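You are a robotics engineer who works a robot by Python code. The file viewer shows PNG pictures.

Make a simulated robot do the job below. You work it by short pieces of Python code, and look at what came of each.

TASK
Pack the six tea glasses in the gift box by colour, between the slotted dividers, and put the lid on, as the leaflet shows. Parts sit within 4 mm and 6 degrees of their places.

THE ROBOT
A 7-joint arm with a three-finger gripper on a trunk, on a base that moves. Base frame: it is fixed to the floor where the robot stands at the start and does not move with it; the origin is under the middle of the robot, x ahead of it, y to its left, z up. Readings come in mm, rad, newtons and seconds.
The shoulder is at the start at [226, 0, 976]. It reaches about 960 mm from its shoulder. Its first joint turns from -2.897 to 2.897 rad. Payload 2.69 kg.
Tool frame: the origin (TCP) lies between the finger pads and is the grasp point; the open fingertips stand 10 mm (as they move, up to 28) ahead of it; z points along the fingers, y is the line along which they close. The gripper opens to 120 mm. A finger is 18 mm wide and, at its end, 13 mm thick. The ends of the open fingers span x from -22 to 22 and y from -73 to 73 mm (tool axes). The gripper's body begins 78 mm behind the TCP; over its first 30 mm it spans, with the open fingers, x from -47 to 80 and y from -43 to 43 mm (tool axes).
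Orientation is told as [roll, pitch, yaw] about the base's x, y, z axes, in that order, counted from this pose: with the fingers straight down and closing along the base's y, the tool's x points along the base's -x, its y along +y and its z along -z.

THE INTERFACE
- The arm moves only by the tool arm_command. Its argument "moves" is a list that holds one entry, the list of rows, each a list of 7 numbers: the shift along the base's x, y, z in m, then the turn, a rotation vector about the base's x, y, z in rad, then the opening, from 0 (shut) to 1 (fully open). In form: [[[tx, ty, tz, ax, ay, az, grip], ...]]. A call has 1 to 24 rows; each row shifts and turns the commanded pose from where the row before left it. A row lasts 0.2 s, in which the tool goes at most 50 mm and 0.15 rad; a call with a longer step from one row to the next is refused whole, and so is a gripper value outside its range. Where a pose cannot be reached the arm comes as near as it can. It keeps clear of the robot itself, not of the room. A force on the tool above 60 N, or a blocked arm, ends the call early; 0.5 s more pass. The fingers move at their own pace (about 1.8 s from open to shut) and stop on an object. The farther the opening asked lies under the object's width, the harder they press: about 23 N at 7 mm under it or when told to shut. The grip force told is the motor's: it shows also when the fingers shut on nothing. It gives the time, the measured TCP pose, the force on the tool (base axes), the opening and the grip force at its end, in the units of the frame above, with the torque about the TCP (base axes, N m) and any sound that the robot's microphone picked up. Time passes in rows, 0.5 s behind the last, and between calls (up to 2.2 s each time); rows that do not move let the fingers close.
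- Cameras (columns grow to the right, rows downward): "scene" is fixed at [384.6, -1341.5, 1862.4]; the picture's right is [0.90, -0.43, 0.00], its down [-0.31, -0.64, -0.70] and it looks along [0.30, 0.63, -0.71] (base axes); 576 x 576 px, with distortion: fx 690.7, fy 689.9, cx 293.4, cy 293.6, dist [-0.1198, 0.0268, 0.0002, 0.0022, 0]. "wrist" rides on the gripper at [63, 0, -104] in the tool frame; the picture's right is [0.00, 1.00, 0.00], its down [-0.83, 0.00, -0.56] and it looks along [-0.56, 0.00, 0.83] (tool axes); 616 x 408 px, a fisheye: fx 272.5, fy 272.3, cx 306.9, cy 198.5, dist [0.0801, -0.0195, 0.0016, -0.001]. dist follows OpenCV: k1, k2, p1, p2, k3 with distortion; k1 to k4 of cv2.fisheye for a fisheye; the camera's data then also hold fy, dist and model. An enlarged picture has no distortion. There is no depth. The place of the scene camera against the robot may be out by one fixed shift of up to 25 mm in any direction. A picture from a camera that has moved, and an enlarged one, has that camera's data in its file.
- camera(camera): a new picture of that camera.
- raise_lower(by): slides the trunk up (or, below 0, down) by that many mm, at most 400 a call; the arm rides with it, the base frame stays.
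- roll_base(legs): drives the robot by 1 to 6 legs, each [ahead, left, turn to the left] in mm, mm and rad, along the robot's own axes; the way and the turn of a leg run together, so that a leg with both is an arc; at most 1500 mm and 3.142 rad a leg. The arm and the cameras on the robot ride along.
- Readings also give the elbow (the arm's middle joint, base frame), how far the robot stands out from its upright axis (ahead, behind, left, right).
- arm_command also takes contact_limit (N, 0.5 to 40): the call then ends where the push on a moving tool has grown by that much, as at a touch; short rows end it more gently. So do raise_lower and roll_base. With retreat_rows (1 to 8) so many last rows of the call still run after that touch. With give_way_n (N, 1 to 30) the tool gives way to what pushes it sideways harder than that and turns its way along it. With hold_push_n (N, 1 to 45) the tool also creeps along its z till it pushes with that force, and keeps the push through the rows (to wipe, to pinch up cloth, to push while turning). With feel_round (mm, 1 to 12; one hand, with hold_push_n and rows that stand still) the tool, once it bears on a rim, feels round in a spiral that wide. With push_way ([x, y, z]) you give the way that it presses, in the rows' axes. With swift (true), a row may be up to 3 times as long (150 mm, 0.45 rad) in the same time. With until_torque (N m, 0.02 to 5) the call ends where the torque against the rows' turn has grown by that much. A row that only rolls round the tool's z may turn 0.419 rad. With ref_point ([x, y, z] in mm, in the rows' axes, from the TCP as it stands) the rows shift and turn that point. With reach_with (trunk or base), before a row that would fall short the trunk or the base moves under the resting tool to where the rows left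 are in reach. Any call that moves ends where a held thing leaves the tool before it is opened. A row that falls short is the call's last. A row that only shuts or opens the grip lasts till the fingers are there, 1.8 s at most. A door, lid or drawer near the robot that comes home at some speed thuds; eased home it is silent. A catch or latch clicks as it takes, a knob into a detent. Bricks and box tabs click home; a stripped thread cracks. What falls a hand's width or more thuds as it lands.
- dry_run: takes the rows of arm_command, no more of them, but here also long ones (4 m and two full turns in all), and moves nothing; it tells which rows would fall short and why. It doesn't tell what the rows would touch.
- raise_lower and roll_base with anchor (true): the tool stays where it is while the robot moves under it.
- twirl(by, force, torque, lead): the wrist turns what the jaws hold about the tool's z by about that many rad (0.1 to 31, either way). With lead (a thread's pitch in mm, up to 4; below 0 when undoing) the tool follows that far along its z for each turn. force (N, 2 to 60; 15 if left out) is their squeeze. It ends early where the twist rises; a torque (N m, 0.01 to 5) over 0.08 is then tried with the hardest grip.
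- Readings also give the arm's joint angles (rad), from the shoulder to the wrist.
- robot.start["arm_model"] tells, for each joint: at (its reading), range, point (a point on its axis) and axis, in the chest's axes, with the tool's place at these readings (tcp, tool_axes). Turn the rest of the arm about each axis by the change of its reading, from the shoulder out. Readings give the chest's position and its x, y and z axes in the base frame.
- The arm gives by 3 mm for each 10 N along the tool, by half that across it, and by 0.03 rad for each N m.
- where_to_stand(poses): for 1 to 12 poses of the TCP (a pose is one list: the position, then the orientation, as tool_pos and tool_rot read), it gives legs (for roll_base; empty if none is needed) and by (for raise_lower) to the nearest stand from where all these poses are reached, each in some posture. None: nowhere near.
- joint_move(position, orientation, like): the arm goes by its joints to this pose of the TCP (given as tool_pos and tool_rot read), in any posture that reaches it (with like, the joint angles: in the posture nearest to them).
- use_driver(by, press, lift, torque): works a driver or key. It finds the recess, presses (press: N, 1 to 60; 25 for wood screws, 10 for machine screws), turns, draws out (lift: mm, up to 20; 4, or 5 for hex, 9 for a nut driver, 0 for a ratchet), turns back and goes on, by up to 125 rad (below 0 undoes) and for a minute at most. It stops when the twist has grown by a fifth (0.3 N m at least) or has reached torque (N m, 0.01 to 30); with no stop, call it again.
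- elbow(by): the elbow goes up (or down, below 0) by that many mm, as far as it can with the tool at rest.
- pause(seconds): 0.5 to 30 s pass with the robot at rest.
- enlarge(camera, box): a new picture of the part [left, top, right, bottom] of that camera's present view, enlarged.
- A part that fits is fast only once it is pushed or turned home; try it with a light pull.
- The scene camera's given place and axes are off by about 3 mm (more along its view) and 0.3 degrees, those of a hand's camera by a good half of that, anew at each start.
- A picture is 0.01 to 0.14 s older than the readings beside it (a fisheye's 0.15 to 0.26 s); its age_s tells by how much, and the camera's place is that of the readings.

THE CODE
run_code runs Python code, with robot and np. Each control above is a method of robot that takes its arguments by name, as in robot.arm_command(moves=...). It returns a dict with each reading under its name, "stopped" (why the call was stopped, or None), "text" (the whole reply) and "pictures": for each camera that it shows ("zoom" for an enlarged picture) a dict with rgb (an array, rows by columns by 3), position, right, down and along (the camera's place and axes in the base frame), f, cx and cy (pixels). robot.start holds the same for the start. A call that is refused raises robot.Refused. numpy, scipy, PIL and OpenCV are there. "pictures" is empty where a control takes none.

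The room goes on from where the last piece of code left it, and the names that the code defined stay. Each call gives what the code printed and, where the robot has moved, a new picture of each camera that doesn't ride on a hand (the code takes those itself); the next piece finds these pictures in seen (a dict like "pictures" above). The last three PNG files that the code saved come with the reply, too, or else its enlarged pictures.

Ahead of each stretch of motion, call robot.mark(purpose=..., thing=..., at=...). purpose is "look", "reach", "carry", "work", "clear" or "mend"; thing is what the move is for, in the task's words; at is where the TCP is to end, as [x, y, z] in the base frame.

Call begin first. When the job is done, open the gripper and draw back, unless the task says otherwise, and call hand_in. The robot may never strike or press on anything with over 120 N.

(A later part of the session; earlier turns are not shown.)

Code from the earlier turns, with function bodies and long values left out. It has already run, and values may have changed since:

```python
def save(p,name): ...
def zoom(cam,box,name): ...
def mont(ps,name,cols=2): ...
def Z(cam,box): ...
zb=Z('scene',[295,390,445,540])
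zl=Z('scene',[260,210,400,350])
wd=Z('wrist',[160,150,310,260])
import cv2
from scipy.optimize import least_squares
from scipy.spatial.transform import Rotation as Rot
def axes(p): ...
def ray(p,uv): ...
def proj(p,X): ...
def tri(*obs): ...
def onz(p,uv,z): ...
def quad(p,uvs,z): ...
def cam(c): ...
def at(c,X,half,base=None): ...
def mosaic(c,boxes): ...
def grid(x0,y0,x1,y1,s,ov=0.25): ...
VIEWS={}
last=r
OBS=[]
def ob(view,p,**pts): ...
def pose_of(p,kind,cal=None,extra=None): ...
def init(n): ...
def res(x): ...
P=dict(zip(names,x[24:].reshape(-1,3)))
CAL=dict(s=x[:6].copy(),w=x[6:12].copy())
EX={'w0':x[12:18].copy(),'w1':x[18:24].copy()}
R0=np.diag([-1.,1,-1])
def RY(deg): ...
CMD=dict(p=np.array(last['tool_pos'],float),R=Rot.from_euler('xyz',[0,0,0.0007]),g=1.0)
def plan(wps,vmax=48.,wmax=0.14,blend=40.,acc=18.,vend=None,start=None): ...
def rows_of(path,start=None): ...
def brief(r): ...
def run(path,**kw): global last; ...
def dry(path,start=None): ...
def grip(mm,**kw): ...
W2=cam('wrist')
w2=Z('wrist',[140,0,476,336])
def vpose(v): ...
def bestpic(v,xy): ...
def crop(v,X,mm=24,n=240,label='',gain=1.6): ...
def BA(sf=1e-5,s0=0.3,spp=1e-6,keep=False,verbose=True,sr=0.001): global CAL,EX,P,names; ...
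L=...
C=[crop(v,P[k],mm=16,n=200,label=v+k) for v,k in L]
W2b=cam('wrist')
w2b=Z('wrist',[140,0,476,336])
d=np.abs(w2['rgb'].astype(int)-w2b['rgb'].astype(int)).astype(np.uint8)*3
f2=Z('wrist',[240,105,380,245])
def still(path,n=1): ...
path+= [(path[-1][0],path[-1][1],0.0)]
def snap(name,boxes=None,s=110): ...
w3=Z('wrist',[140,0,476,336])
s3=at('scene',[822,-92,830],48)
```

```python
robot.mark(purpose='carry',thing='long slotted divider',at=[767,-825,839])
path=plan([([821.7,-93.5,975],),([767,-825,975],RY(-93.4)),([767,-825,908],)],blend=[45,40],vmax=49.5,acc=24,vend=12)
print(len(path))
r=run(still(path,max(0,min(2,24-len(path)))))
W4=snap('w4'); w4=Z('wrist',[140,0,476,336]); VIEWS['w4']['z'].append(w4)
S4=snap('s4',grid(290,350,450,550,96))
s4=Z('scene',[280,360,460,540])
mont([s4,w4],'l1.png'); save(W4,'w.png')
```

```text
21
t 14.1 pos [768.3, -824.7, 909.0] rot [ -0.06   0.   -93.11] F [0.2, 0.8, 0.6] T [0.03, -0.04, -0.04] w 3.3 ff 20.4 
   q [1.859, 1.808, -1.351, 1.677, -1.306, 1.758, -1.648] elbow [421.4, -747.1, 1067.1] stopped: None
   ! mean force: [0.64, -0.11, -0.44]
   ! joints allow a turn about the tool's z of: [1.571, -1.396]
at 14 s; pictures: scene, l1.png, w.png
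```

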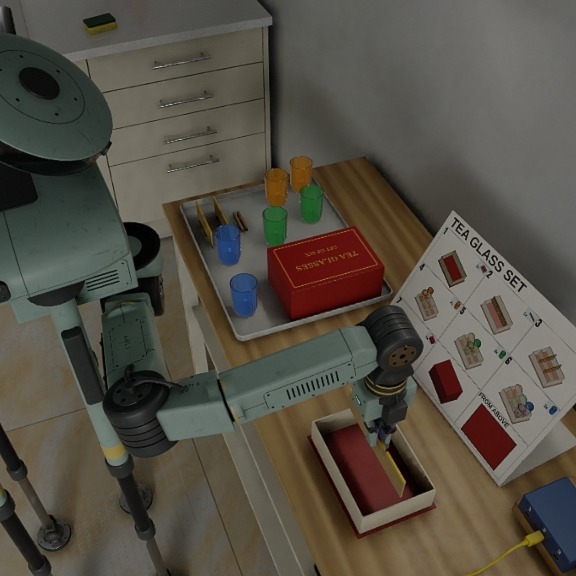

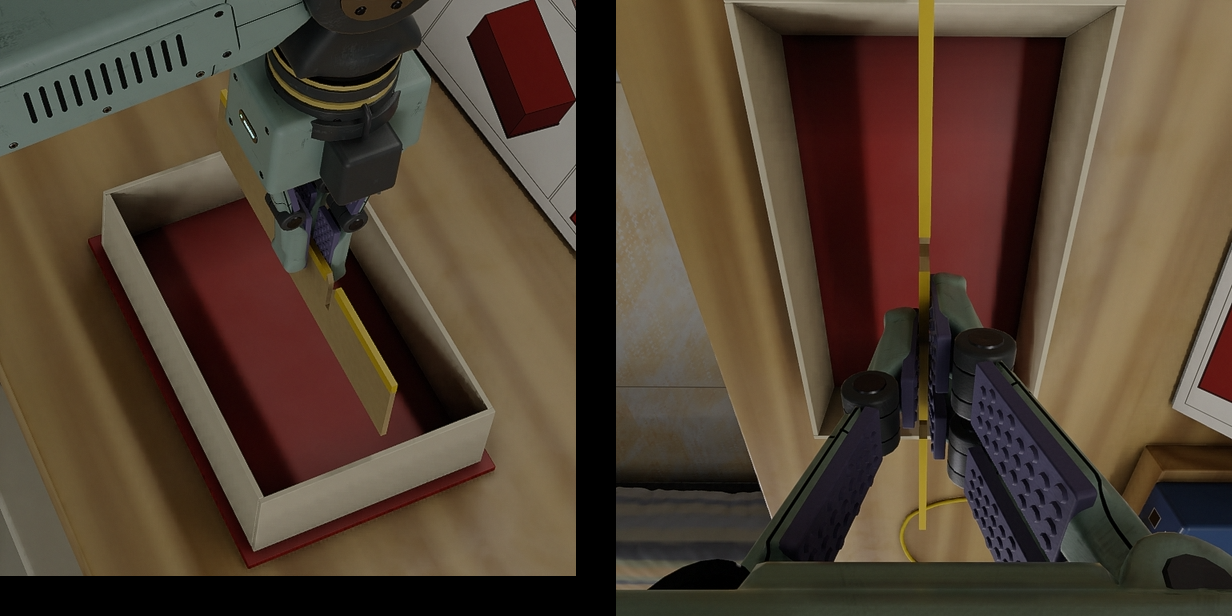

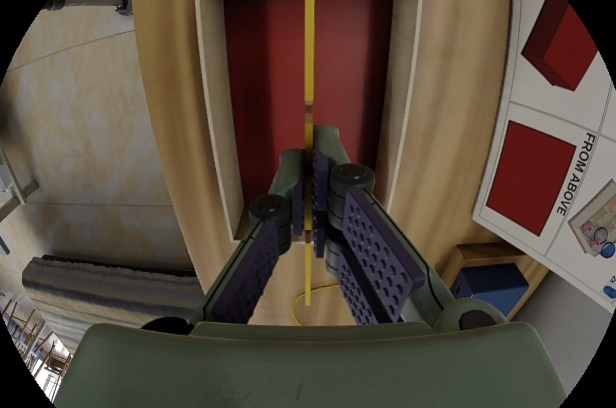

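```python
VIEWS['w4']['z'].append(Z('wrist',[100,0,516,408]))
ob('w4',w4,BNL=(109,1),BFL=(509,5),BNR=(197,438),H4=(306.5,529))
ob('s4',s4,H4=(394.5,383))
ob('w3',w3,Bf=(124,126),An=(101,483),Dn=(307.5,529))
OBS_w2=[o for o in OBS if o[0]=='w2']
BA(sf=0.01,verbose=False);BA(verbose=False)
OBS[:]=[o for o in OBS if o[0]!='w2']
BA(sf=0.01,verbose=False);BA(s0=8,verbose=False);BA(keep=True)
L=[(v,k) for v in ('s0','w1','w4') for k in ('BNL','BFL','BFR','BNR')]+[('s4','H4'),('w4','H4'),('w3','Dn'),('w3','An')]
C=[crop(v,P[k],mm=16,n=200,label=v+k,gain=1.3) for v,k in L]; mont(C,'l1.png',4)
```

```text
cost 55.1 pp,fs [ 0.    -0.     0.585  0.543] %
 [[-20.277  -1.998  12.962  -2.914  -0.855   3.681]
 [ -1.612  -1.17   -0.56   -2.506   2.61   -1.847]
 [  0.197  -0.117   0.051  -0.364  -0.181  -1.012]
 [ -0.261   0.073   0.037   0.171   0.363   0.003]
 [ -0.677   0.386  -0.452   0.689   1.446   0.806]
 [  0.604  -0.183   0.365  -0.249  -0.853  -0.407]
 [  0.073  -0.206  -0.024  -0.526  -0.486   0.405]]
[828.646   3.666 831.587] [ 814.716 -190.804  831.75 ] [ 828.298 -932.652  833.708]
cost 57.1 pp,fs [ 0. -0.  0.  0.] %
 [[-18.11    3.247   8.815  -2.332  -0.997   3.56 ]
 [ -2.071  -0.597  -0.259  -3.069   2.17   -1.781]
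 [  0.26   -0.174   0.118  -0.715  -0.568  -1.03 ]
 [ -0.323   0.028   0.157   0.194   0.655  -0.075]
 [ -0.672   0.439  -0.513   0.769   1.426   0.86 ]
 [  0.574  -0.154   0.253  -0.149  -0.802  -0.345]
 [  0.078  -0.163  -0.025  -0.439  -0.47    0.392]]
[828.268   3.524 832.532] [ 814.329 -191.201  832.679] [ 827.748 -932.727  834.975]
cost 34.3 pp,fs [0.    0.    0.384 0.096] %
 [[-18.725  -1.263  10.882  -3.829   0.378   4.252]
 [ -1.933  -1.307  -0.669  -2.447   0.747  -1.739]
 [  0.161  -0.13   -0.009  -0.367   0.013  -0.783]
 [ -0.234   0.139   0.021   0.294   0.282   0.072]
 [ -0.013   0.125  -0.018   0.273   0.131   0.026]
 [  0.008  -0.187  -0.021  -0.472  -0.343   0.492]]
[827.464   4.139 833.154] [ 813.743 -190.497  833.245] [ 828.222 -931.999  834.501]
cost 31.2 pp,fs [ 0. -0. -0.  0.] %
 [[-16.859   2.619   6.669  -3.657   0.817   4.495]
 [ -2.634  -1.486  -0.874  -2.581   0.285  -1.165]
 [  1.989  -0.927  -0.563   0.053   1.181  -1.584]
 [ -0.094   0.088  -0.094  -0.147   0.057  -0.583]
 [ -0.007  -0.005  -0.033   0.053   0.15   -0.076]
 [ -0.008  -0.116   0.054  -0.244  -0.277   0.499]]
[826.794   4.789 832.848] [ 813.046 -190.325  832.98 ] [ 827.563 -931.456  835.127]
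cost 34.6 pp,fs [0. 0. 0. 0.] %
 [[-17.336   2.354   7.841  -3.429   0.144   4.248]
 [ -2.02   -1.213  -0.664  -2.497   0.647  -1.72 ]
 [  0.182  -0.143  -0.006  -0.429  -0.051  -0.775]
 [ -0.255   0.142   0.036   0.331   0.326   0.067]
 [ -0.017   0.14   -0.036   0.306   0.134   0.048]
 [  0.01   -0.188  -0.021  -0.486  -0.337   0.468]]
Af [735.8 -22.4 833.4] [0.5 0.5 1.6]
An [ 726.5 -151.9  833.3] [0.5 0.5 1.6]
BFL [ 840.9 -728.4  834.7] [0.6 0.6 1.6]
BFR [ 828.1 -931.9  834.8] [0.8 1.  1.6]
BNL [ 703.4 -720.7  834.8] [0.6 0.6 1.6]
BNR [ 692.1 -922.1  834.9] [0.7 0.9 1.6]
Bf [780.3 -25.7 833.4] [0.5 0.5 1.6]
Bn [ 771.  -153.8  833.6] [0.5 0.5 1.6]
Df [827.4   4.1 833.4] [0.6 0.6 1.6]
Dn [ 813.7 -190.6  833.4] [0.5 0.5 1.6]
H4 [ 761.4 -924.3  902.1] [0.7 0.9 1.7]
LFL [1014.1 -313.6  872.4] [0.9 0.7 1.6]
LFR [1004.7 -458.7  872.3] [0.8 0.6 1.6]
LNL [ 802.6 -299.6  872.4] [0.5 0.6 1.6]
LNR [ 793.2 -444.2  872.4] [0.5 0.5 1.6]
LNL LFL 211.9 -3.79
LNR LFR 212.0 -3.93
LNL LNR 144.9 -93.74
LFL LFR 145.4 -93.7
BNL BFL 137.8 -3.21
BFL BFR 203.9 -93.61
An Af 129.9 85.87
Bn Bf 128.5 85.83
Dn Df 195.2 85.97
at 14 s; pictures: l1.png
```

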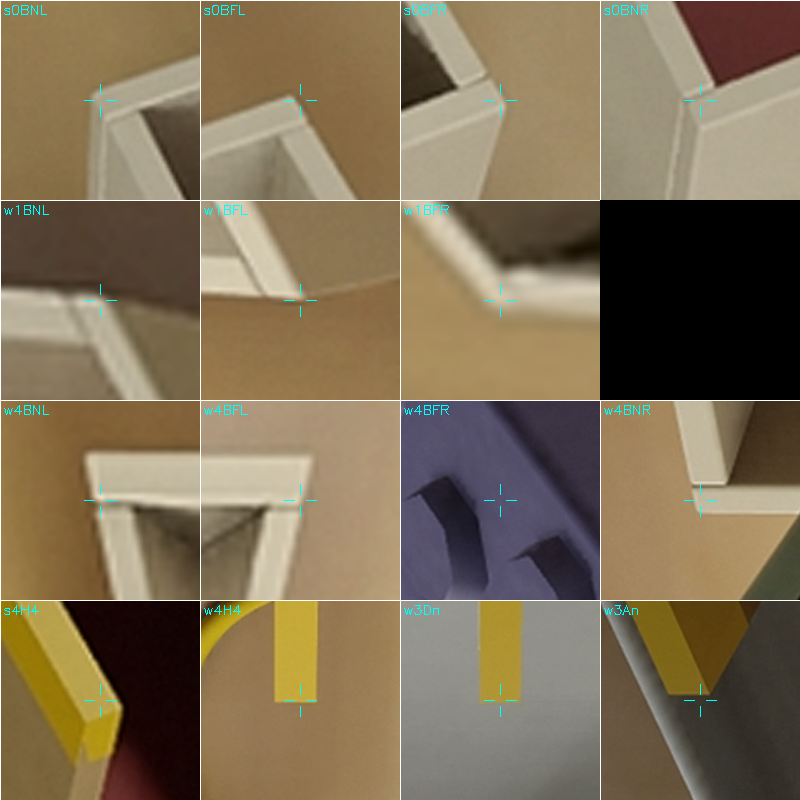

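```python
def reclick(i,uv):
    v,k=L[i]; OBS[:]=[o for o in OBS if not(o[0]==v and o[1]==k)]; q=C[i]
    OBS.append((v,k,np.array([(uv[0]-q['cx'])/q['f'],(uv[1]-q['cy'])/q['f']]),3/q['f']))
for i,uv in {0:(92,93),1:(94,95),2:(104,105),3:(96,127),4:(101,96),5:(102,99),8:(85,53),9:(113,56),11:(98,114),12:(104,113),13:(95.5,102),14:(100,101),15:(89,94)}.items(): reclick(i,uv)
BA(keep=True)
from scipy.ndimage import map_coordinates, gaussian_filter1d
def frame(m,k):  # object frame
    return np.array([m[k+'x'],m[k+'y'],m[k+'z']]),Rot.from_euler('xyz',[m.get(k+'r',0),m.get(k+'p',0),m[k+'a']],degrees=True).as_matrix()
def rect(hx,hy,z): 
    c=[(-hx,hy,z),(hx,hy,z),(hx,-hy,z),(-hx,-hy,z)]; return [(c[i],c[(i+1)%4]) for i in range(4)]   # +y,+x,-y,-x edges
def verts(hx,hy,z0,z1): return [((a,b,z0),(a,b,z1)) for a,b in((-hx,hy),(hx,hy),(hx,-hy),(-hx,-hy))]
def segs(m,k):
    o,R=frame(m,k); t=k[0]
    if t=='B': s=rect(m['bw']/2,m['bl']/2,0)+rect(m['bw']/2-m['bt'],m['bl']/2-m['bt'],0)+verts(m['bw']/2,m['bl']/2,0,-m['bh'])+rect(m['bw']/2,m['bl']/2,-m['bh'])+rect(m['bw']/2-m['bt'],m['bl']/2-m['bt'],-m['bh'])
    if t=='L': s=rect(m['ll']/2,m['lw']/2,0)+verts(m['ll']/2,m['lw']/2,0,-m['lh'])+rect(m['ll']/2,m['lw']/2,-m['lh'])
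    if t in 'DS':
        l=m['dl'] if t=='D' else m['sl']; s=rect(m['dt']/2,l/2,0)+verts(m['dt']/2,l/2,0,-m['dh'])+rect(m['dt']/2,l/2,-m['dh'])
    return np.array(s,float)@R.T+o
def overlay(v,p,SS,col=(0,255,255),gain=1.3,num=False):
    o,R=vpose(v) if isinstance(v,str) else v
    im=np.clip(np.asarray(p['rgb'])*gain,0,255).astype(np.uint8).copy()
    for S in SS:
        for i,(a,b) in enumerate(S):
            n=max(3,int(np.linalg.norm(b-a)/4)); X=a+np.linspace(0,1,n)[:,None]*(b-a); c=(X-o)@R.T; c=c[c[:,2]>5]
            uv=c[:,:2]/c[:,2:]*p['f']+[p['cx'],p['cy']]
            for u,w in np.round(uv).astype(int):
                if 0<=u<im.shape[1] and 0<=w<im.shape[0]: im[w,u]=col
            if num and len(uv): cv2.putText(im,str(i),tuple(int(a) for a in np.clip(uv[len(uv)//2],-1e4,1e4)),0,0.35,(255,255,0),1)
    return im
def mid(*ks): return np.mean([P[k] for k in ks],0)
M=dict(bw=137.,bl=204.,bt=2.6,bh=53.,ll=211.5,lw=145.,lh=90.,dl=195.,sl=129.,dt=3.2,dh=50.)
def put(k,c,a): M.update({k+'x':c[0],k+'y':c[1],k+'z':c[2],k+'a':a})
put('B0',mid('BNL','BFL','BFR','BNR'),-3.4);put('L0',mid('LNL','LFL','LFR','LNR'),-3.8);put('D0',mid('Dn','Df'),-4.05);put('SA',mid('An','Af'),-4.1);put('SB',mid('Bn','Bf'),-4.1)
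mont([overlay('s0',zb,[segs(M,'B0')],num=True),overlay('s0',zl,[segs(M,'L0')],num=True),overlay('w4',w4,[segs(M,'B0')]),overlay('w0',wd,[segs(M,k) for k in('D0','SA','SB')])],'l1.png')
```

```text
cost 34.8 pp,fs [0. 0. 0. 0.] %
 [[-15.045   4.935   4.488  -4.059   0.88    5.327]
 [ -1.799  -0.903  -0.52   -2.83    0.965  -1.356]
 [  0.092  -0.131   0.03   -0.416   0.073  -0.492]
 [ -0.154   0.116   0.023   0.238  -0.056   0.064]
 [  0.01    0.091  -0.079   0.114  -0.116   0.31 ]
 [ -0.02   -0.112   0.005  -0.251   0.207  -0.033]]
Af [735.9 -22.4 833.7] [0.5 0.5 1.5]
An [ 726.5 -151.4  833.5] [0.4 0.5 1.5]
BFL [ 840.9 -726.6  836. ] [0.5 0.5 1.6]
BFR [ 828.5 -930.4  836.1] [0.6 0.7 1.6]
BNL [ 703.7 -718.7  836.2] [0.4 0.5 1.6]
BNR [ 691.9 -922.4  836.2] [0.5 0.7 1.6]
Bf [780.5 -25.8 833.6] [0.5 0.4 1.5]
Bn [ 771.1 -153.8  833.9] [0.5 0.5 1.5]
Df [827.3   4.2 833.7] [0.6 0.5 1.6]
Dn [ 813.8 -190.4  833.8] [0.4 0.4 1.5]
H4 [ 761.3 -923.6  903.1] [0.5 0.7 1.5]
LFL [1013.4 -313.3  873.2] [0.8 0.7 1.6]
LFR [1004.2 -458.   873.2] [0.8 0.6 1.6]
LNL [ 802.7 -299.5  873.1] [0.5 0.6 1.6]
LNR [ 793.3 -443.7  873.2] [0.4 0.5 1.6]
LNL LFL 211.2 -3.75
LNR LFR 211.3 -3.88
LNL LNR 144.5 -93.71
LFL LFR 145.0 -93.66
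BNL BFL 137.4 -3.26
BFL BFR 204.2 -93.46
An Af 129.4 85.81
Bn Bf 128.3 85.83
Dn Df 195.0 86.03
at 14 s; pictures: l1.png
```

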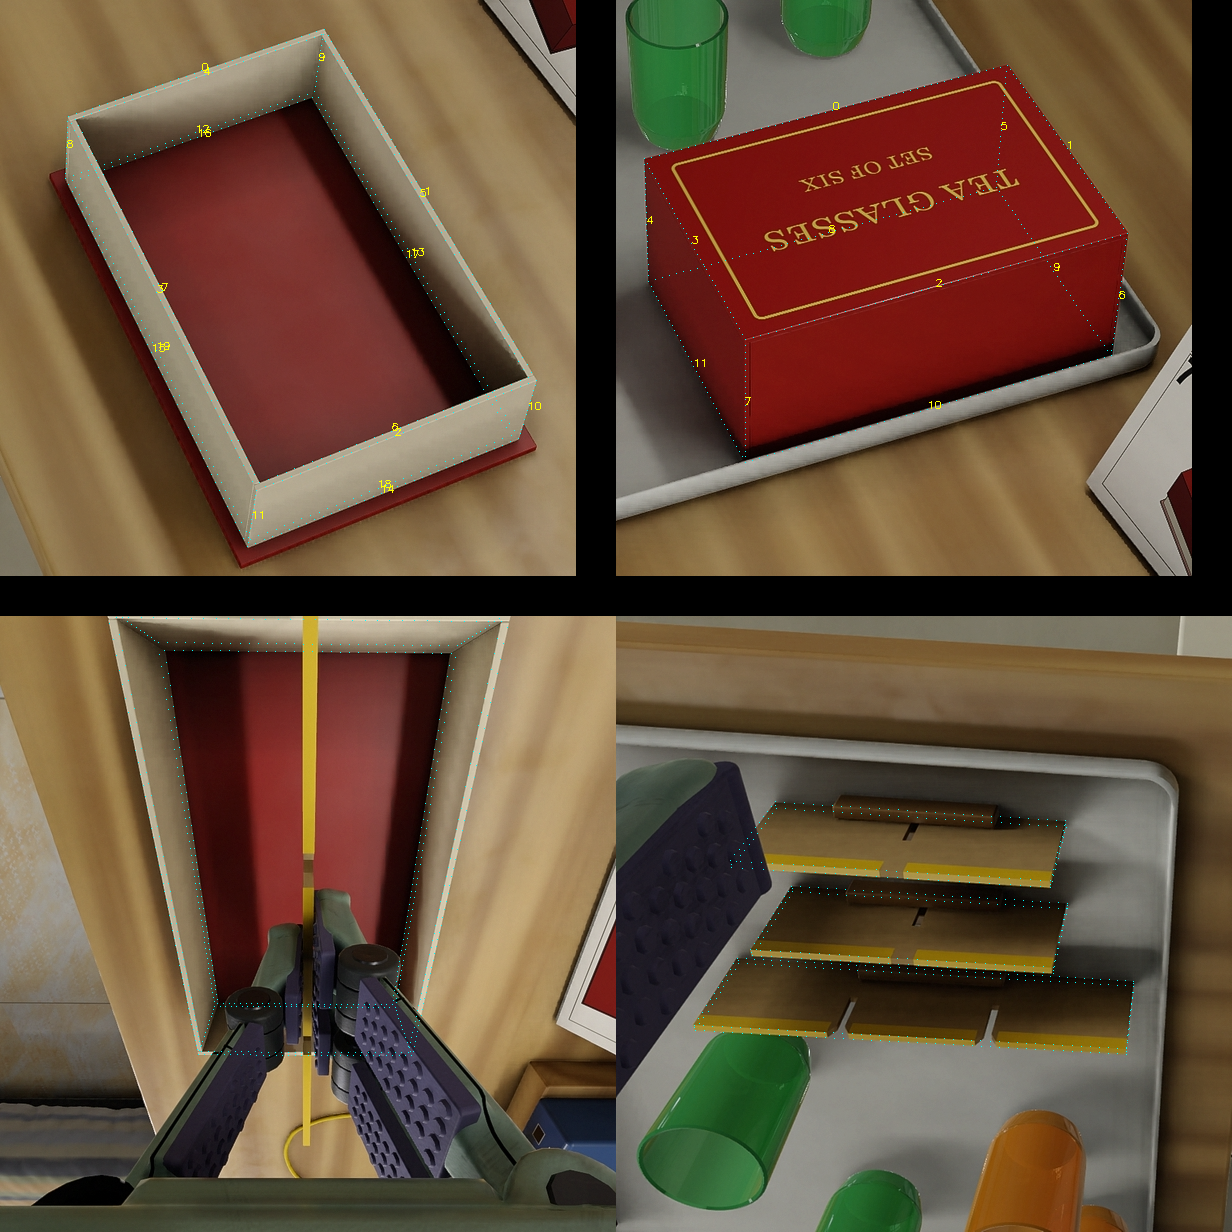

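```python
p0=CMD['p']+[-0.1,1.7,0]
path=plan([([p0[0],p0[1],899],RY(-93.7)),([p0[0],p0[1],836.5],)],vmax=10,acc=6,blend=3,vend=2)
r=run(path,contact_limit=5)
W5=snap('w5'); w5=Z('wrist',[100,0,516,408]); VIEWS['w5']['z'].append(w5)
S5=snap('s5',grid(290,390,450,550,96)); s5=Z('scene',[295,390,445,540])
put('D1',[M['B0x'],M['B0y'],M['B0z']-3],M['B0a'])
mont([overlay('s5',s5,[segs(M,'B0')[:8],segs(M,'D1')]),overlay('w5',w5,[segs(M,'B0'),segs(M,'D1')])],'l1.png')
```

```text
t 15.9 pos [766.9, -823.6, 888.1] rot [  0.11   0.52 -93.74] F [0.4, 0.5, -0.8] T [-0.04, -0.01, -0.01] w 3.3 ff 20.0 
   q [1.868, 1.78, -1.375, 1.702, -1.325, 1.731, -1.63] elbow [420.0, -745.9, 1057.9] stopped: stopped in row 4: the force on the tool changed by as much as was asked; the commanded pose now lies on the row's line, as far along as the tool got
   ! joints allow a turn about the tool's z of: [1.92, -1.396]
   ! stopped in row 4: the force on the tool changed by as much as was asked; the commanded pose now lies on the row's line, as far along as the tool got
at 16 s; pictures: scene, l1.png
```

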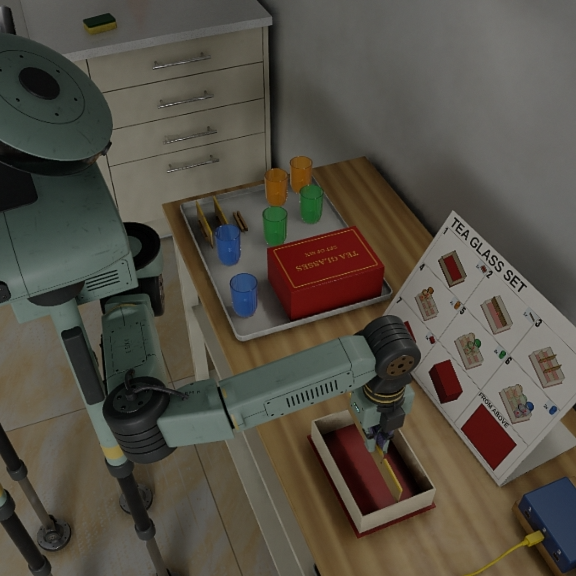

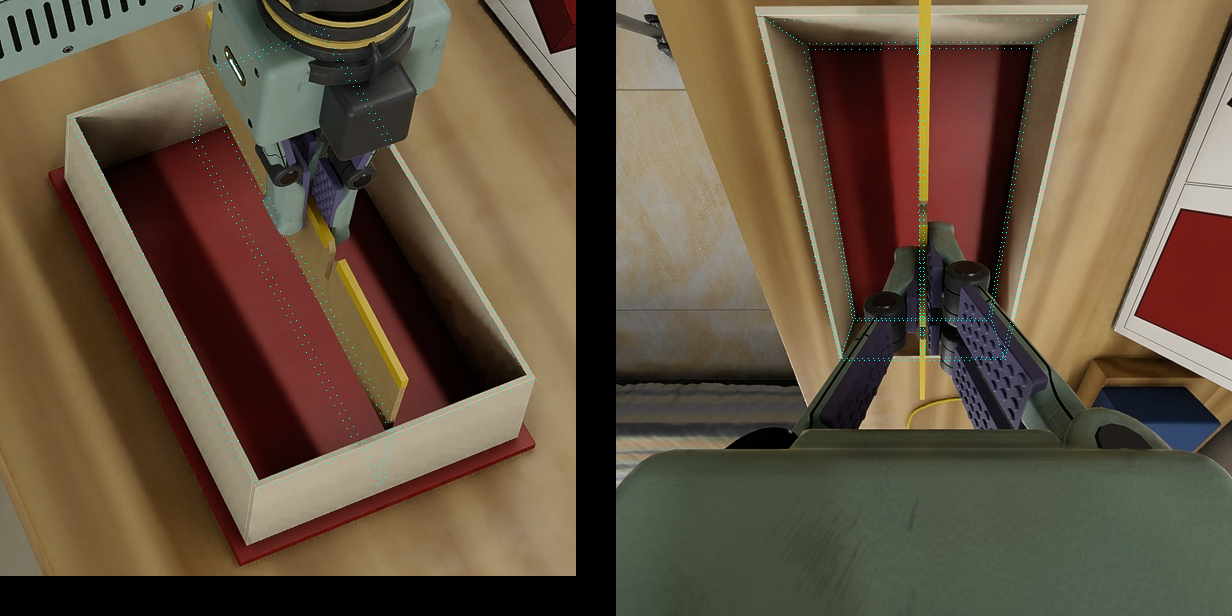

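```python
a=[at('scene',[761,-922,858],24,S5),at('scene',[772,-725,858],24,S5)]
for q in a: VIEWS['s5']['z'].append(q)
c1=[crop('s4',[761,-923,878],mm=70,n=576,gain=1.3),crop('s4',[772,-728,885],mm=70,n=576,gain=1.3)]
mont([overlay('s5',q,[segs(M,'B0')[:8]]) for q in a]+c1,'l1.png')
for v in ('w3','w4','w5'):
    print(v,VIEWS[v]['pos'],VIEWS[v]['rot'])
def tool_pose(v): return np.array(VIEWS[v]['pos'],float),Rot.from_euler('xyz',VIEWS[v]['rot']).as_matrix()@R0
cc=[]
for Xt in ([-96,0,6],[33,0,10]):
  for v in ('w3','w4','w5'):
    o,R=tool_pose(v); cc.append(crop(v,o+R@Xt,mm=40,n=400,label=v))
mont(cc,'l2.png',3)
```

```text
w3 [821.4, -94.5, 839.2] [0.001, -0.001, -1.643]
w4 [768.3, -824.7, 909.0] [-0.001, 0.0, -1.625]
w5 [766.9, -823.6, 888.1] [0.002, 0.009, -1.636]
at 16 s; pictures: l1.png, l2.png
```

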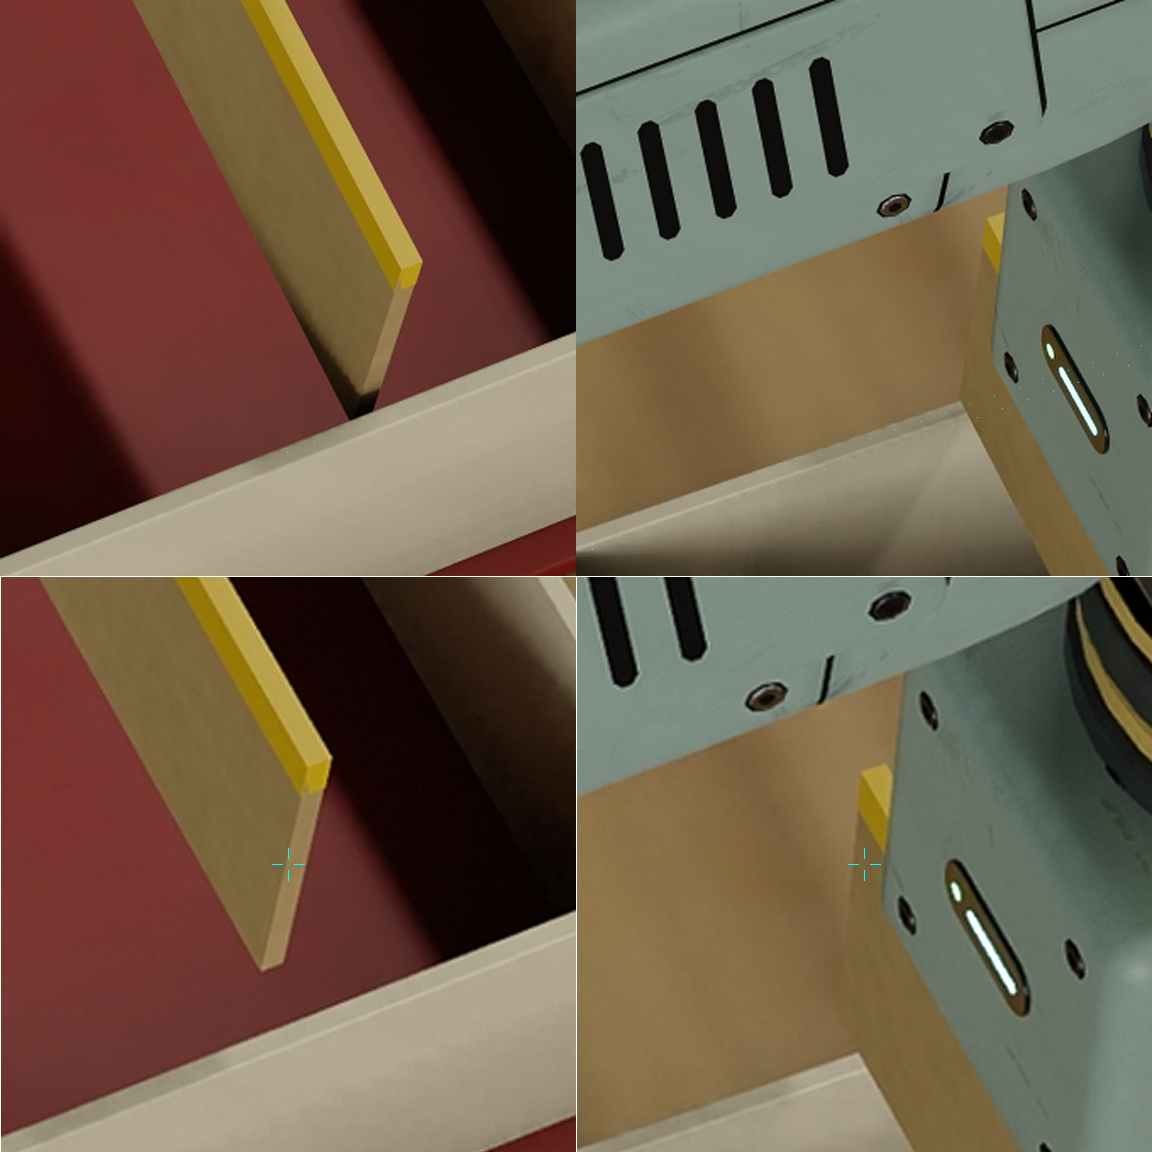

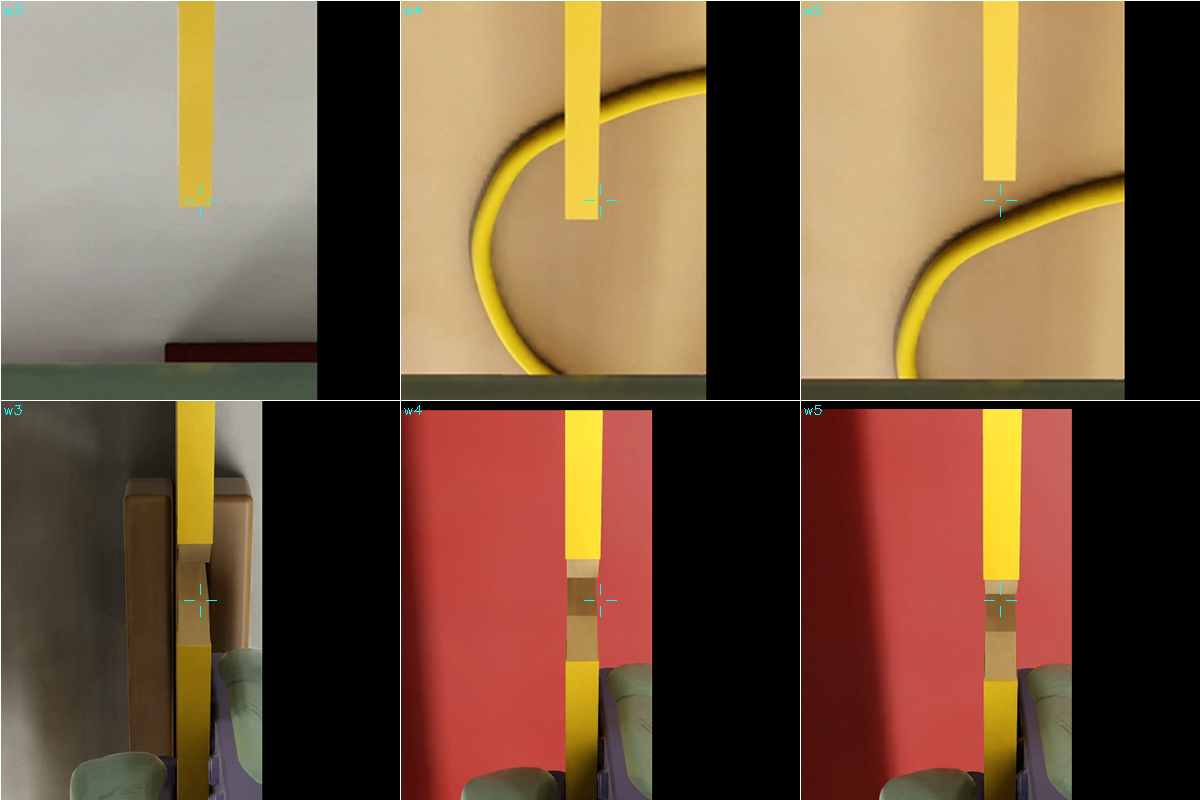

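```python
for v in ('w0','w1','w2','w3','w4','w5'):
    o,R=tool_pose(v); b=VIEWS[v]['base']; print(v,R.T@(np.array(b['position'])-o),R.T@axes(b)[0],R.T@axes(b)[2])
def measure(v,k,idx,rng=1.0,n=24,tr=(0.06,0.94),m=None,thr=2.0):
    m=m or M; o,R=vpose(v); S=segs(m,k); out=[]
    for i in idx:
        t0,t1=tr
        if isinstance(i,tuple): i,t0,t1=i
        a,b=S[i]
        for t in np.linspace(t0,t1,n):
            c=R@(a+t*(b-a)-o); c2=R@(a+(t+1e-3)*(b-a)-o)
            if c[2]<20: continue
            xy=c[:2]/c[2]; d=c2[:2]/c2[2]-xy; d/=np.linalg.norm(d); nn=np.array([-d[1],d[0]]); p=bestpic(v,xy)
            if p is None: continue
            uv=xy*p['f']+[p['cx'],p['cy']]; h=max(2.5,rng*p['f']/c[2]); s=np.arange(-h-3,h+3.01,0.25)
            G=uv+s[:,None,None]*nn+np.arange(-4,5)[None,:,None]*d
            if G.min()<0 or G.max()>p['rgb'].shape[0]-1: continue
            I=np.stack([map_coordinates(np.asarray(p['rgb'])[:,:,ch].astype(np.float32),[G[...,1],G[...,0]],order=1).mean(1) for ch in range(3)],1)
            g=np.linalg.norm(gaussian_filter1d(I,3,axis=0,order=1),axis=1)*4; ok=np.abs(s)<=h; j=np.argmax(g*ok)
            if g[j]<thr or not(ok[j-1] and ok[j+1]): continue
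            ds=s[j]+0.25*0.5*(g[j-1]-g[j+1])/(g[j-1]-2*g[j]+g[j+1])
            out.append((v,k,i,xy+nn*ds/p['f'],max(0.6/p['f'],0.12/c[2])*np.sqrt(n/4),c[2]))
    return out
def fit(E,free,cal=False,exv=(),prior={},sx=0.6,sr=0.0015,show=True):
    global CAL
    G={}
    for e in E: G.setdefault(e[:3],[]).append(e)
    G={k:(np.array([e[3] for e in g]),np.array([e[4] for e in g]),np.array([e[5] for e in g])) for k,g in G.items()}
    vs={k[0] for k in G}; ks={k[1] for k in G}; nf=len(free); exv=list(exv)
    def unpack(x):
        m=dict(M); m.update(zip(free,x[:nf])); ex=dict(EX); ex.update({v:x[nf+6*i:nf+6*i+6] for i,v in enumerate(exv)})
        return m,ex,(dict(s=x[-12:-6],w=x[-6:]) if cal else CAL)
    def res(x,rep=False):
        m,ex,c=unpack(x); ps={v:pose_of(VIEWS[v]['base'],v[0],c,ex.get(v)) for v in vs}; SS={k:segs(m,k) for k in ks}; r=[];rp=[]
        for (v,k,i),(xy,sg,dp) in G.items():
            o,R=ps[v]; a,b=(SS[k][i]-o)@R.T; l=np.cross(a,b); l/=np.linalg.norm(l[:2]); d=xy@l[:2]+l[2]; q=d/sg
            r.append(np.sign(q)*np.sqrt(np.log1p(q*q))); rp.append(f'{v}{k}.{i}:{np.median(d*dp):.2f}({len(d)})')
        if rep: return rp
        for v in exv: r+=[ex[v][:3]/sx,ex[v][3:]/sr]
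        if cal: r+=[c['s'][:3]/12,c['s'][3:]/0.004,c['w'][:3]/1.5,c['w'][3:]/0.003]
        r.append([(m[k]-a)/s for k,(a,s) in prior.items()]); r.append([(m[k]-M[k])/20 for k in free])
        return np.concatenate(r)
    x0=np.r_[[M[k] for k in free],np.concatenate([EX.get(v,np.zeros(6)) for v in exv]+[[]]),np.r_[CAL['s'],CAL['w']] if cal else []]
    sol=least_squares(res,x0,x_scale='jac',max_nfev=40); m,ex,c=unpack(sol.x); sd=np.sqrt(np.diag(np.linalg.pinv(sol.jac.T@sol.jac)))
    if show:
        print('cost',round(sol.cost,1),len(E)); print('  '.join(f'{k}={m[k]:.2f}±{s:.2f}' for k,s in zip(free,sd)))
        if show>1: print(' '.join(res(sol.x,True)))
        for v in exv: print(v,ex[v]*[1,1,1,1e3,1e3,1e3])
        if cal: print(c['s']*[1,1,1,1e3,1e3,1e3],c['w']*[1,1,1,1e3,1e3,1e3])
    M.update(m);EX.update(ex);CAL=c
def F(k,s='xyza'):
    for a in s: M.setdefault(k+a,0.)
    return [k+a for a in s]
put('D4',[766.4,-826.2,903.1],-3.0)
spec=[('s0','B0',[0,1,2,4,5,6,7,8,10,14,15,16,17]),('w4','B0',[0,(1,.05,.8),(2,.4,.6),3,4,(5,.05,.8),(6,.4,.6),7,16,(17,.05,.7),(19,.3,.95)]),('w1','B0',[0,1,2,3,4,6,7]),
('s0','L0',[0,1,4,6,11]),('w1','L0',[0,1,2]),
('s0','D0',[(0,.3,.7),1,(2,.3,.7),4,6,(10,.3,.7)]),('w0','D0',[(0,.3,.7),1,(2,.3,.7),4,7,(11,.8,.97)]),('w1','D0',[(0,.3,.7),1,3]),
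('s0','SA',[(0,.3,.7),1,(2,.3,.7),4,6,(10,.3,.7)]),('w0','SA',[(0,.3,.7),(1,.05,.8),4,(11,.8,.97)]),('w1','SA',[(0,.3,.7),1,3]),('w3','SA',[(2,.3,.7),3,6]),
('s0','SB',[(0,.3,.7),(1,.05,.8),4]),('w0','SB',[(0,.3,.7),1,(2,.3,.7),4,7,(11,.8,.97)]),('w1','SB',[(0,.3,.7),1,3]),('w3','SB',[(0,.3,.7),(3,.2,.95),5]),
('s4','D4',[(0,.2,.5),(1,.7,.98),(2,.3,.7),(4,.02,.12),6,(10,.3,.7),(11,.03,.4)]),('w4','D4',[(1,.15,.3),(1,.72,.98),(2,.3,.7),(3,.02,.28),(3,.7,.85)])]
free=['bw','bl','bt','bh','ll','lw','lh','dl','sl','dt','dh']+F('B0')+F('L0')+F('D0')+F('SA')+F('SB')+F('D4','xyzarp')
for it,rng in enumerate((1.2,0.8,0.6)):
    E=sum([measure(v,k,i,rng=rng,n=12) for v,k,i in spec],[])
    fit(E,free,cal=True,exv=['w0','w1','w3','w4'],show=2 if it==2 else 0)
```

```text
w0 [  63.009   -0.537 -104.074] [ 0.005  1.    -0.001] [-0.558  0.003  0.83 ]
w1 [  64.309    0.064 -104.272] [ 0.003  1.    -0.001] [-0.558  0.003  0.83 ]
w2 [  64.168    0.167 -103.964] [ 0.005  1.    -0.003] [-0.558  0.006  0.83 ]
w3 [  64.239   -0.239 -103.565] [ 0.004  1.    -0.002] [-0.557  0.004  0.831]
w4 [  62.633   -1.199 -104.499] [ 0.004  1.    -0.002] [-0.556  0.004  0.831]
w5 [  62.824    0.88  -105.137] [ 0.003  1.    -0.001] [-0.555  0.002  0.832]
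cost 73.8 1137
bw=136.93±0.17  bl=203.88±0.25  bt=2.85±0.04  bh=53.55±0.16  ll=211.79±0.29  lw=145.02±0.23  lh=90.65±0.53  dl=195.82±0.22  sl=129.10±0.16  dt=3.29±0.04  dh=50.22±0.13  B0x=766.33±0.68  B0y=-823.91±0.69  B0z=837.11±1.54  B0a=-3.35±0.06  L0x=903.70±0.64  L0y=-378.99±0.53  L0z=873.76±1.56  L0a=-3.85±0.07  D0x=821.13±0.57  D0y=-93.05±0.60  D0z=833.71±1.54  D0a=-4.15±0.07  SAx=731.52±0.55  SAy=-86.62±0.55  SAz=833.49±1.53  SAa=-4.19±0.07  SBx=776.42±0.55  SBy=-89.83±0.57  SBz=833.51±1.54  SBa=-4.12±0.08  D4x=766.64±0.67  D4y=-824.88±0.71  D4z=904.37±1.53  D4a=-3.13±0.07  D4r=0.28±0.08  D4p=-0.58±0.15
s0B0.0:-0.00(12) s0B0.1:0.04(12) s0B0.2:0.13(12) s0B0.4:0.13(12) s0B0.5:0.04(12) s0B0.6:0.00(12) s0B0.7:-0.07(12) s0B0.8:-0.05(12) s0B0.10:0.16(12) s0B0.14:-0.03(12) s0B0.15:-0.03(12) s0B0.16:-0.06(11) s0B0.17:-0.04(11) w4B0.0:-0.05(12) w4B0.1:-0.04(12) w4B0.2:-0.09(8) w4B0.3:0.01(12) w4B0.4:0.03(12) w4B0.5:-0.05(12) w4B0.6:-0.05(8) w4B0.7:0.14(12) w4B0.16:-0.10(12) w4B0.17:0.08(12) w4B0.19:-0.04(12) w1B0.0:-0.04(12) w1B0.1:-0.17(10) w1B0.2:1.57(7) w1B0.3:-0.20(10) w1B0.4:0.01(12) w1B0.6:-0.59(9) w1B0.7:-0.07(10) s0L0.0:-0.01(12) s0L0.1:-0.06(12) s0L0.4:0.00(12) s0L0.6:-0.00(12) s0L0.11:0.00(12) w1L0.0:-0.02(12) w1L0.1:0.02(12) w1L0.2:-0.02(12) s0D0.0:0.02(12) s0D0.1:0.00(12) s0D0.2:-0.08(12) s0D0.4:-0.23(12) s0D0.6:-0.02(12) s0D0.10:0.02(12) w0D0.0:0.06(12) w0D0.1:0.08(12) w0D0.2:0.02(12) w0D0.4:-0.00(12) w0D0.7:0.01(12) w0D0.11:-0.01(12) w1D0.0:-0.31(12) w1D0.1:-0.02(12) w1D0.3:-0.04(11) s0SA.0:0.11(12) s0SA.1:0.17(12) s0SA.2:0.04(12) s0SA.4:-0.03(12) s0SA.6:0.10(12) s0SA.10:0.10(12) w0SA.0:0.04(12) w0SA.1:-0.11(12) w0SA.4:0.35(12) w0SA.11:0.01(12) w1SA.0:0.14(12) w1SA.1:-0.05(11) w1SA.3:0.00(12) w3SA.2:-0.01(12) w3SA.3:-0.01(12) w3SA.6:-0.05(12) s0SB.0:-0.11(12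) s0SB.1:0.11(12) s0SB.4:-0.12(12) w0SB.0:0.06(12) w0SB.1:-0.01(12) w0SB.2:-0.10(12) w0SB.4:0.21(12) w0SB.7:0.04(12) w0SB.11:-0.06(12) w1SB.0:0.06(12) w1SB.1:-0.05(11) w1SB.3:-0.07(12) w3SB.0:-0.01(12) w3SB.3:0.01(12) w3SB.5:0.02(12) s4D4.0:0.00(12) s4D4.1:-0.24(12) s4D4.2:0.03(12) s4D4.4:-0.04(12) s4D4.6:0.01(12) s4D4.10:-0.03(12) s4D4.11:-0.00(12) w4D4.1:0.03(24) w4D4.2:0.03(12) w4D4.3:-0.03(24)
w0 [ 0.239 -0.649  0.084 -0.015 -0.25  -0.934]
w1 [-0.495  0.503  0.08  -0.089  0.157 -0.204]
w3 [ 0.164  0.067  0.149  0.19  -0.928 -0.186]
w4 [-0.103 -0.154 -0.459 -0.269  1.514  1.032]
[-15.69    7.996   3.547  -3.595  -0.582   5.924] [-1.224 -1.456 -0.906 -0.733  1.979 -1.171]
at 16 s; pictures: none, as the robot has not moved
```

```python
put('B5',[M['B0x'],M['B0y']+1.3,M['B0z']],M['B0a']); put('D5',[766,-824,882.5],-3.6); M['D5r']=2.7; M['D5p']=-0.3
spec=[('s5','B5',[(0,.03,.45),(1,.55,.97),2,(4,.03,.45),(5,.55,.97),6,7,8,10,14,15,(16,.15,.5)]),('w5','B5',[0,(1,.05,.7),(2,.43,.57),(3,.2,.95),4,(5,.05,.7),(7,.2,.95),16,(17,.05,.6),(19,.35,.95)]),
('s5','D5',[(0,.2,.5),(1,.7,.98),(2,.3,.7),(4,.02,.12),(6,.03,.8),(11,.06,.4),(11,.7,.97)]),('w5','D5',[(1,.15,.3),(1,.72,.98),(2,.3,.7),(3,.02,.28),(3,.7,.85)])]
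def refine(spec,free,exv=(),rngs=(2,1.2,0.8,0.6),show=1,**kw):
    for it,rng in enumerate(rngs):
        E=sum([measure(v,k,i,rng=rng,n=12) for v,k,i in spec],[])
        fit(E,free,exv=exv,show=show if it==len(rngs)-1 else 0,**kw)
    return E
ALLE=list(E)
E=refine(spec,F('B5','xya')+F('D5','xyzarp'),['w5'],rngs=(1.4,1.2,.8,.6),show=2)
mont([overlay('s5',q,[segs(M,'B5')[:8],segs(M,'D5')]) for q in a]+[overlay('w5',w5,[segs(M,'B5')[:8],segs(M,'D5')])],'l1.png')
o,R=frame(M,'B5'); print(((segs(M,'D5')[4:8].reshape(-1,3)-o)@R).round(2), M['bl']/2-M['bt'])
```

```text
cost 27.0 396
B5x=766.35±0.04  B5y=-822.78±0.04  B5a=-3.31±0.03  D5x=766.34±0.05  D5y=-824.55±0.06  D5z=885.00±0.09  D5a=-3.71±0.02  D5r=4.01±0.05  D5p=-0.52±0.08
s5B5.0:0.09(12) s5B5.1:-0.01(12) s5B5.2:0.27(12) s5B5.4:-0.32(12) s5B5.5:-0.02(12) s5B5.6:-0.09(12) s5B5.7:0.02(12) s5B5.8:-0.10(12) s5B5.10:0.08(12) s5B5.14:-0.07(12) s5B5.15:0.06(12) s5B5.16:-0.05(12) w5B5.0:0.02(2) w5B5.1:0.05(12) w5B5.2:-0.02(10) w5B5.3:-0.06(12) w5B5.4:-0.08(12) w5B5.5:0.03(12) w5B5.7:0.06(12) w5B5.16:-0.08(12) w5B5.17:0.03(12) w5B5.19:0.03(12) s5D5.0:0.01(12) s5D5.1:0.01(12) s5D5.2:-0.05(12) s5D5.4:0.06(12) s5D5.6:0.06(12) s5D5.11:0.02(24) w5D5.1:-0.02(24) w5D5.2:-0.02(12) w5D5.3:0.01(24)
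w5 [-1.233  0.802 -0.503 -0.086 -2.498  0.173]
[[ -0.93  95.91  54.72]
 [ -0.46  99.42   4.62]
 [  2.35  95.89  54.75]
 [  2.83  99.4    4.65]
 [  1.12 -99.45  41.05]
 [  1.6  -95.94  -9.05]
 [ -2.17 -99.43  41.02]
 [ -1.69 -95.92  -9.08]] 99.09284127104566
at 16 s; pictures: l1.png
```

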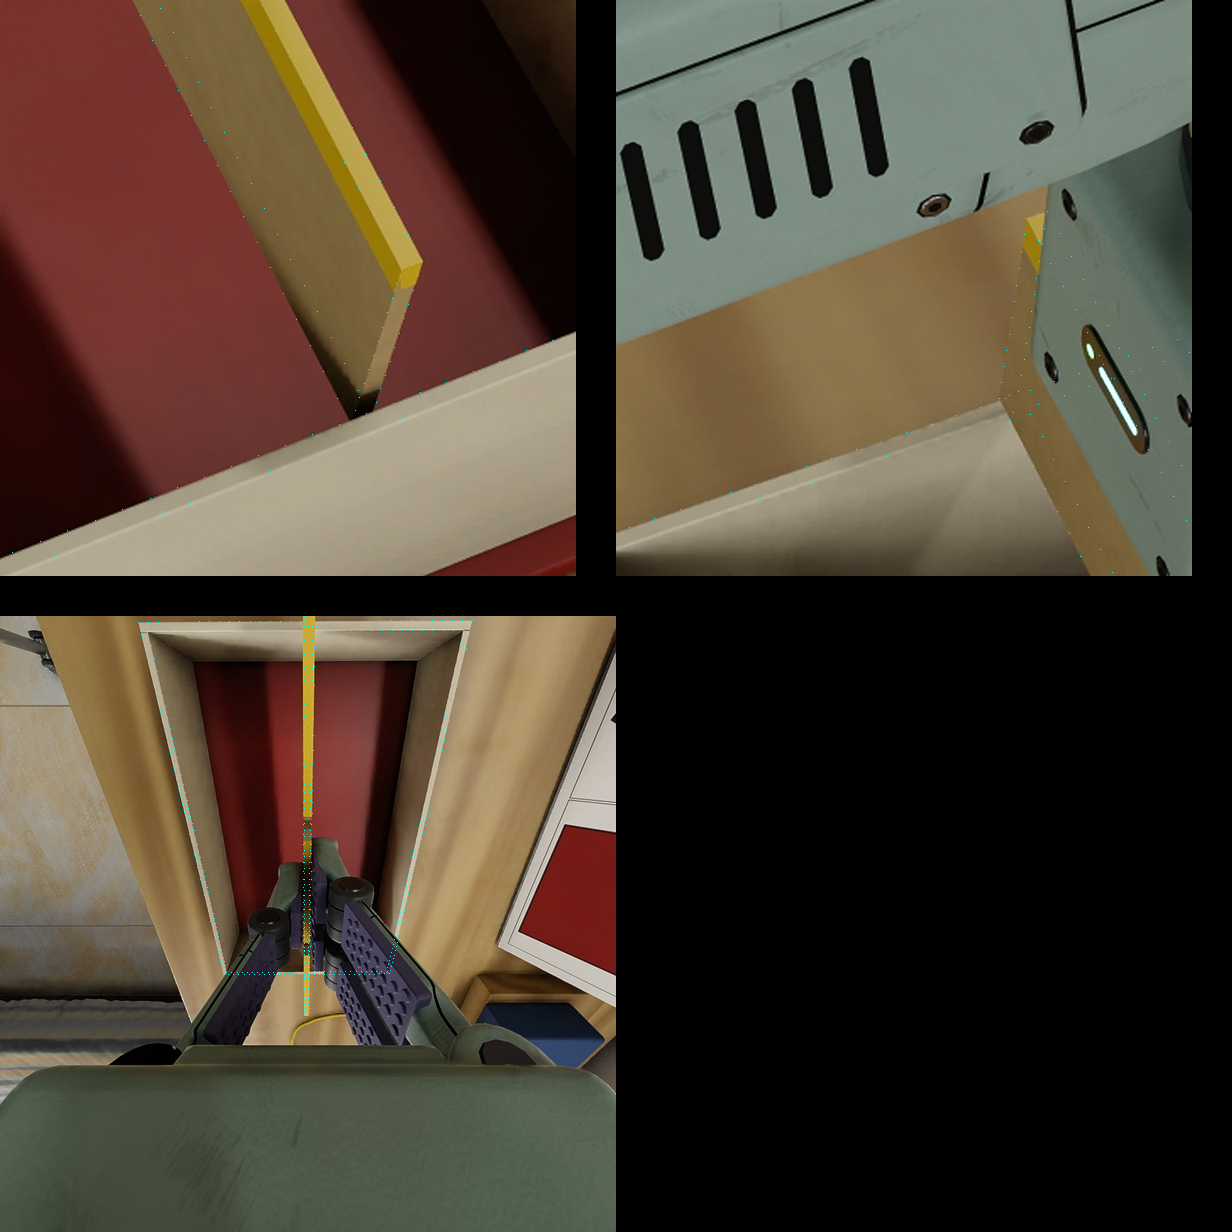

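```python
CMD.update(p=np.array([766.9,-823.3,888.]),R=RY(-93.7))
def tcp_for(k,o_new,R_new,cmd=None):
    cmd=cmd or CMD; o,R=frame(M,k); D=R_new@R.T
    return o_new+D@(cmd['p']-o),Rot.from_matrix(D)*cmd['R']
def inbox(b,xyz,eul=(0,0,0)):
    o,R=frame(M,b); return o+R@np.array(xyz,float),R@Rot.from_euler('xyz',eul,degrees=True).as_matrix()
def run(path,**kw):
    global last
    import re
    for i in range(0,len(path),24):
        seg=path[i:i+24]
        r=robot.arm_command(moves=[rows_of(seg)],**kw); last=r
        if r['stopped']:
            m=re.search(r'row (\d+)',str(r['stopped'])); j=min(len(seg),int(m.group(1)))-1 if m else len(seg)-1
            a=(CMD['p'],CMD['R']) if j==0 else seg[j-1]; b=seg[j]; d=b[0]-a[0]
            t=float((np.array(r['tool_pos'])-a[0])@d/max(d@d,1e-9))
            CMD.update(p=a[0]+t*d,R=Rot.from_rotvec((b[1]*a[1].inv()).as_rotvec()*np.clip(t,0,1))*a[1],g=b[2]); break
        CMD.update(p=seg[-1][0].copy(),R=seg[-1][1],g=seg[-1][2])
    brief(r); return r
robot.mark(purpose='mend',thing='long slotted divider',at=[767,-823,839])
wp1=tcp_for('D5',*inbox('B5',[0,-3.0,47.5],(3,0,0)))
wp2=tcp_for('D5',*inbox('B5',[0,-0.4,44],(0,0,0)))
wp3=tcp_for('D5',*inbox('B5',[0,0,36],(0,0,0)))
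print(wp1[0],wp2[0],wp3[0])
path=plan([wp1,wp2,wp3],vmax=2.5,wmax=0.016,acc=2,blend=1,vend=2)
r=run(still(path),contact_limit=3)
def both(n,sb=(290,380,450,550)):
    W=snap(f'w{n}'); w=Z('wrist',[100,0,516,408]); VIEWS[f'w{n}']['z'].append(w)
    S=snap(f's{n}',grid(*sb,96)); s=Z('scene',[295,390,445,540]); return s,w
s6,w6=both(6)
put('B6',frame(M,'B5')[0],M['B5a']); put('D6',inbox('B5',[0,0,36])[0],M['B5a'])
mont([overlay('s6',s6,[segs(M,'B6')[:8],segs(M,'D6')]),overlay('w6',w6,[segs(M,'B6'),segs(M,'D6')])],'l1.png')
```

```text
[ 766.757 -824.468  887.588] [ 766.916 -821.718  884.014] [ 766.939 -821.319  876.014]
t 18.0 pos [767.4, -820.0, 877.3] rot [ -0.52  -3.78 -93.33] F [0.7, 0.0, -0.8] T [0.03, -0.01, 0.07] w 3.3 ff 20.2 
   q [1.876, 1.789, -1.398, 1.772, -1.389, 1.7, -1.593] elbow [420.1, -744.3, 1057.2] stopped: None
   ! joints allow a turn about the tool's z of: [2.269, -1.396]
at 18 s; pictures: scene, l1.png
```

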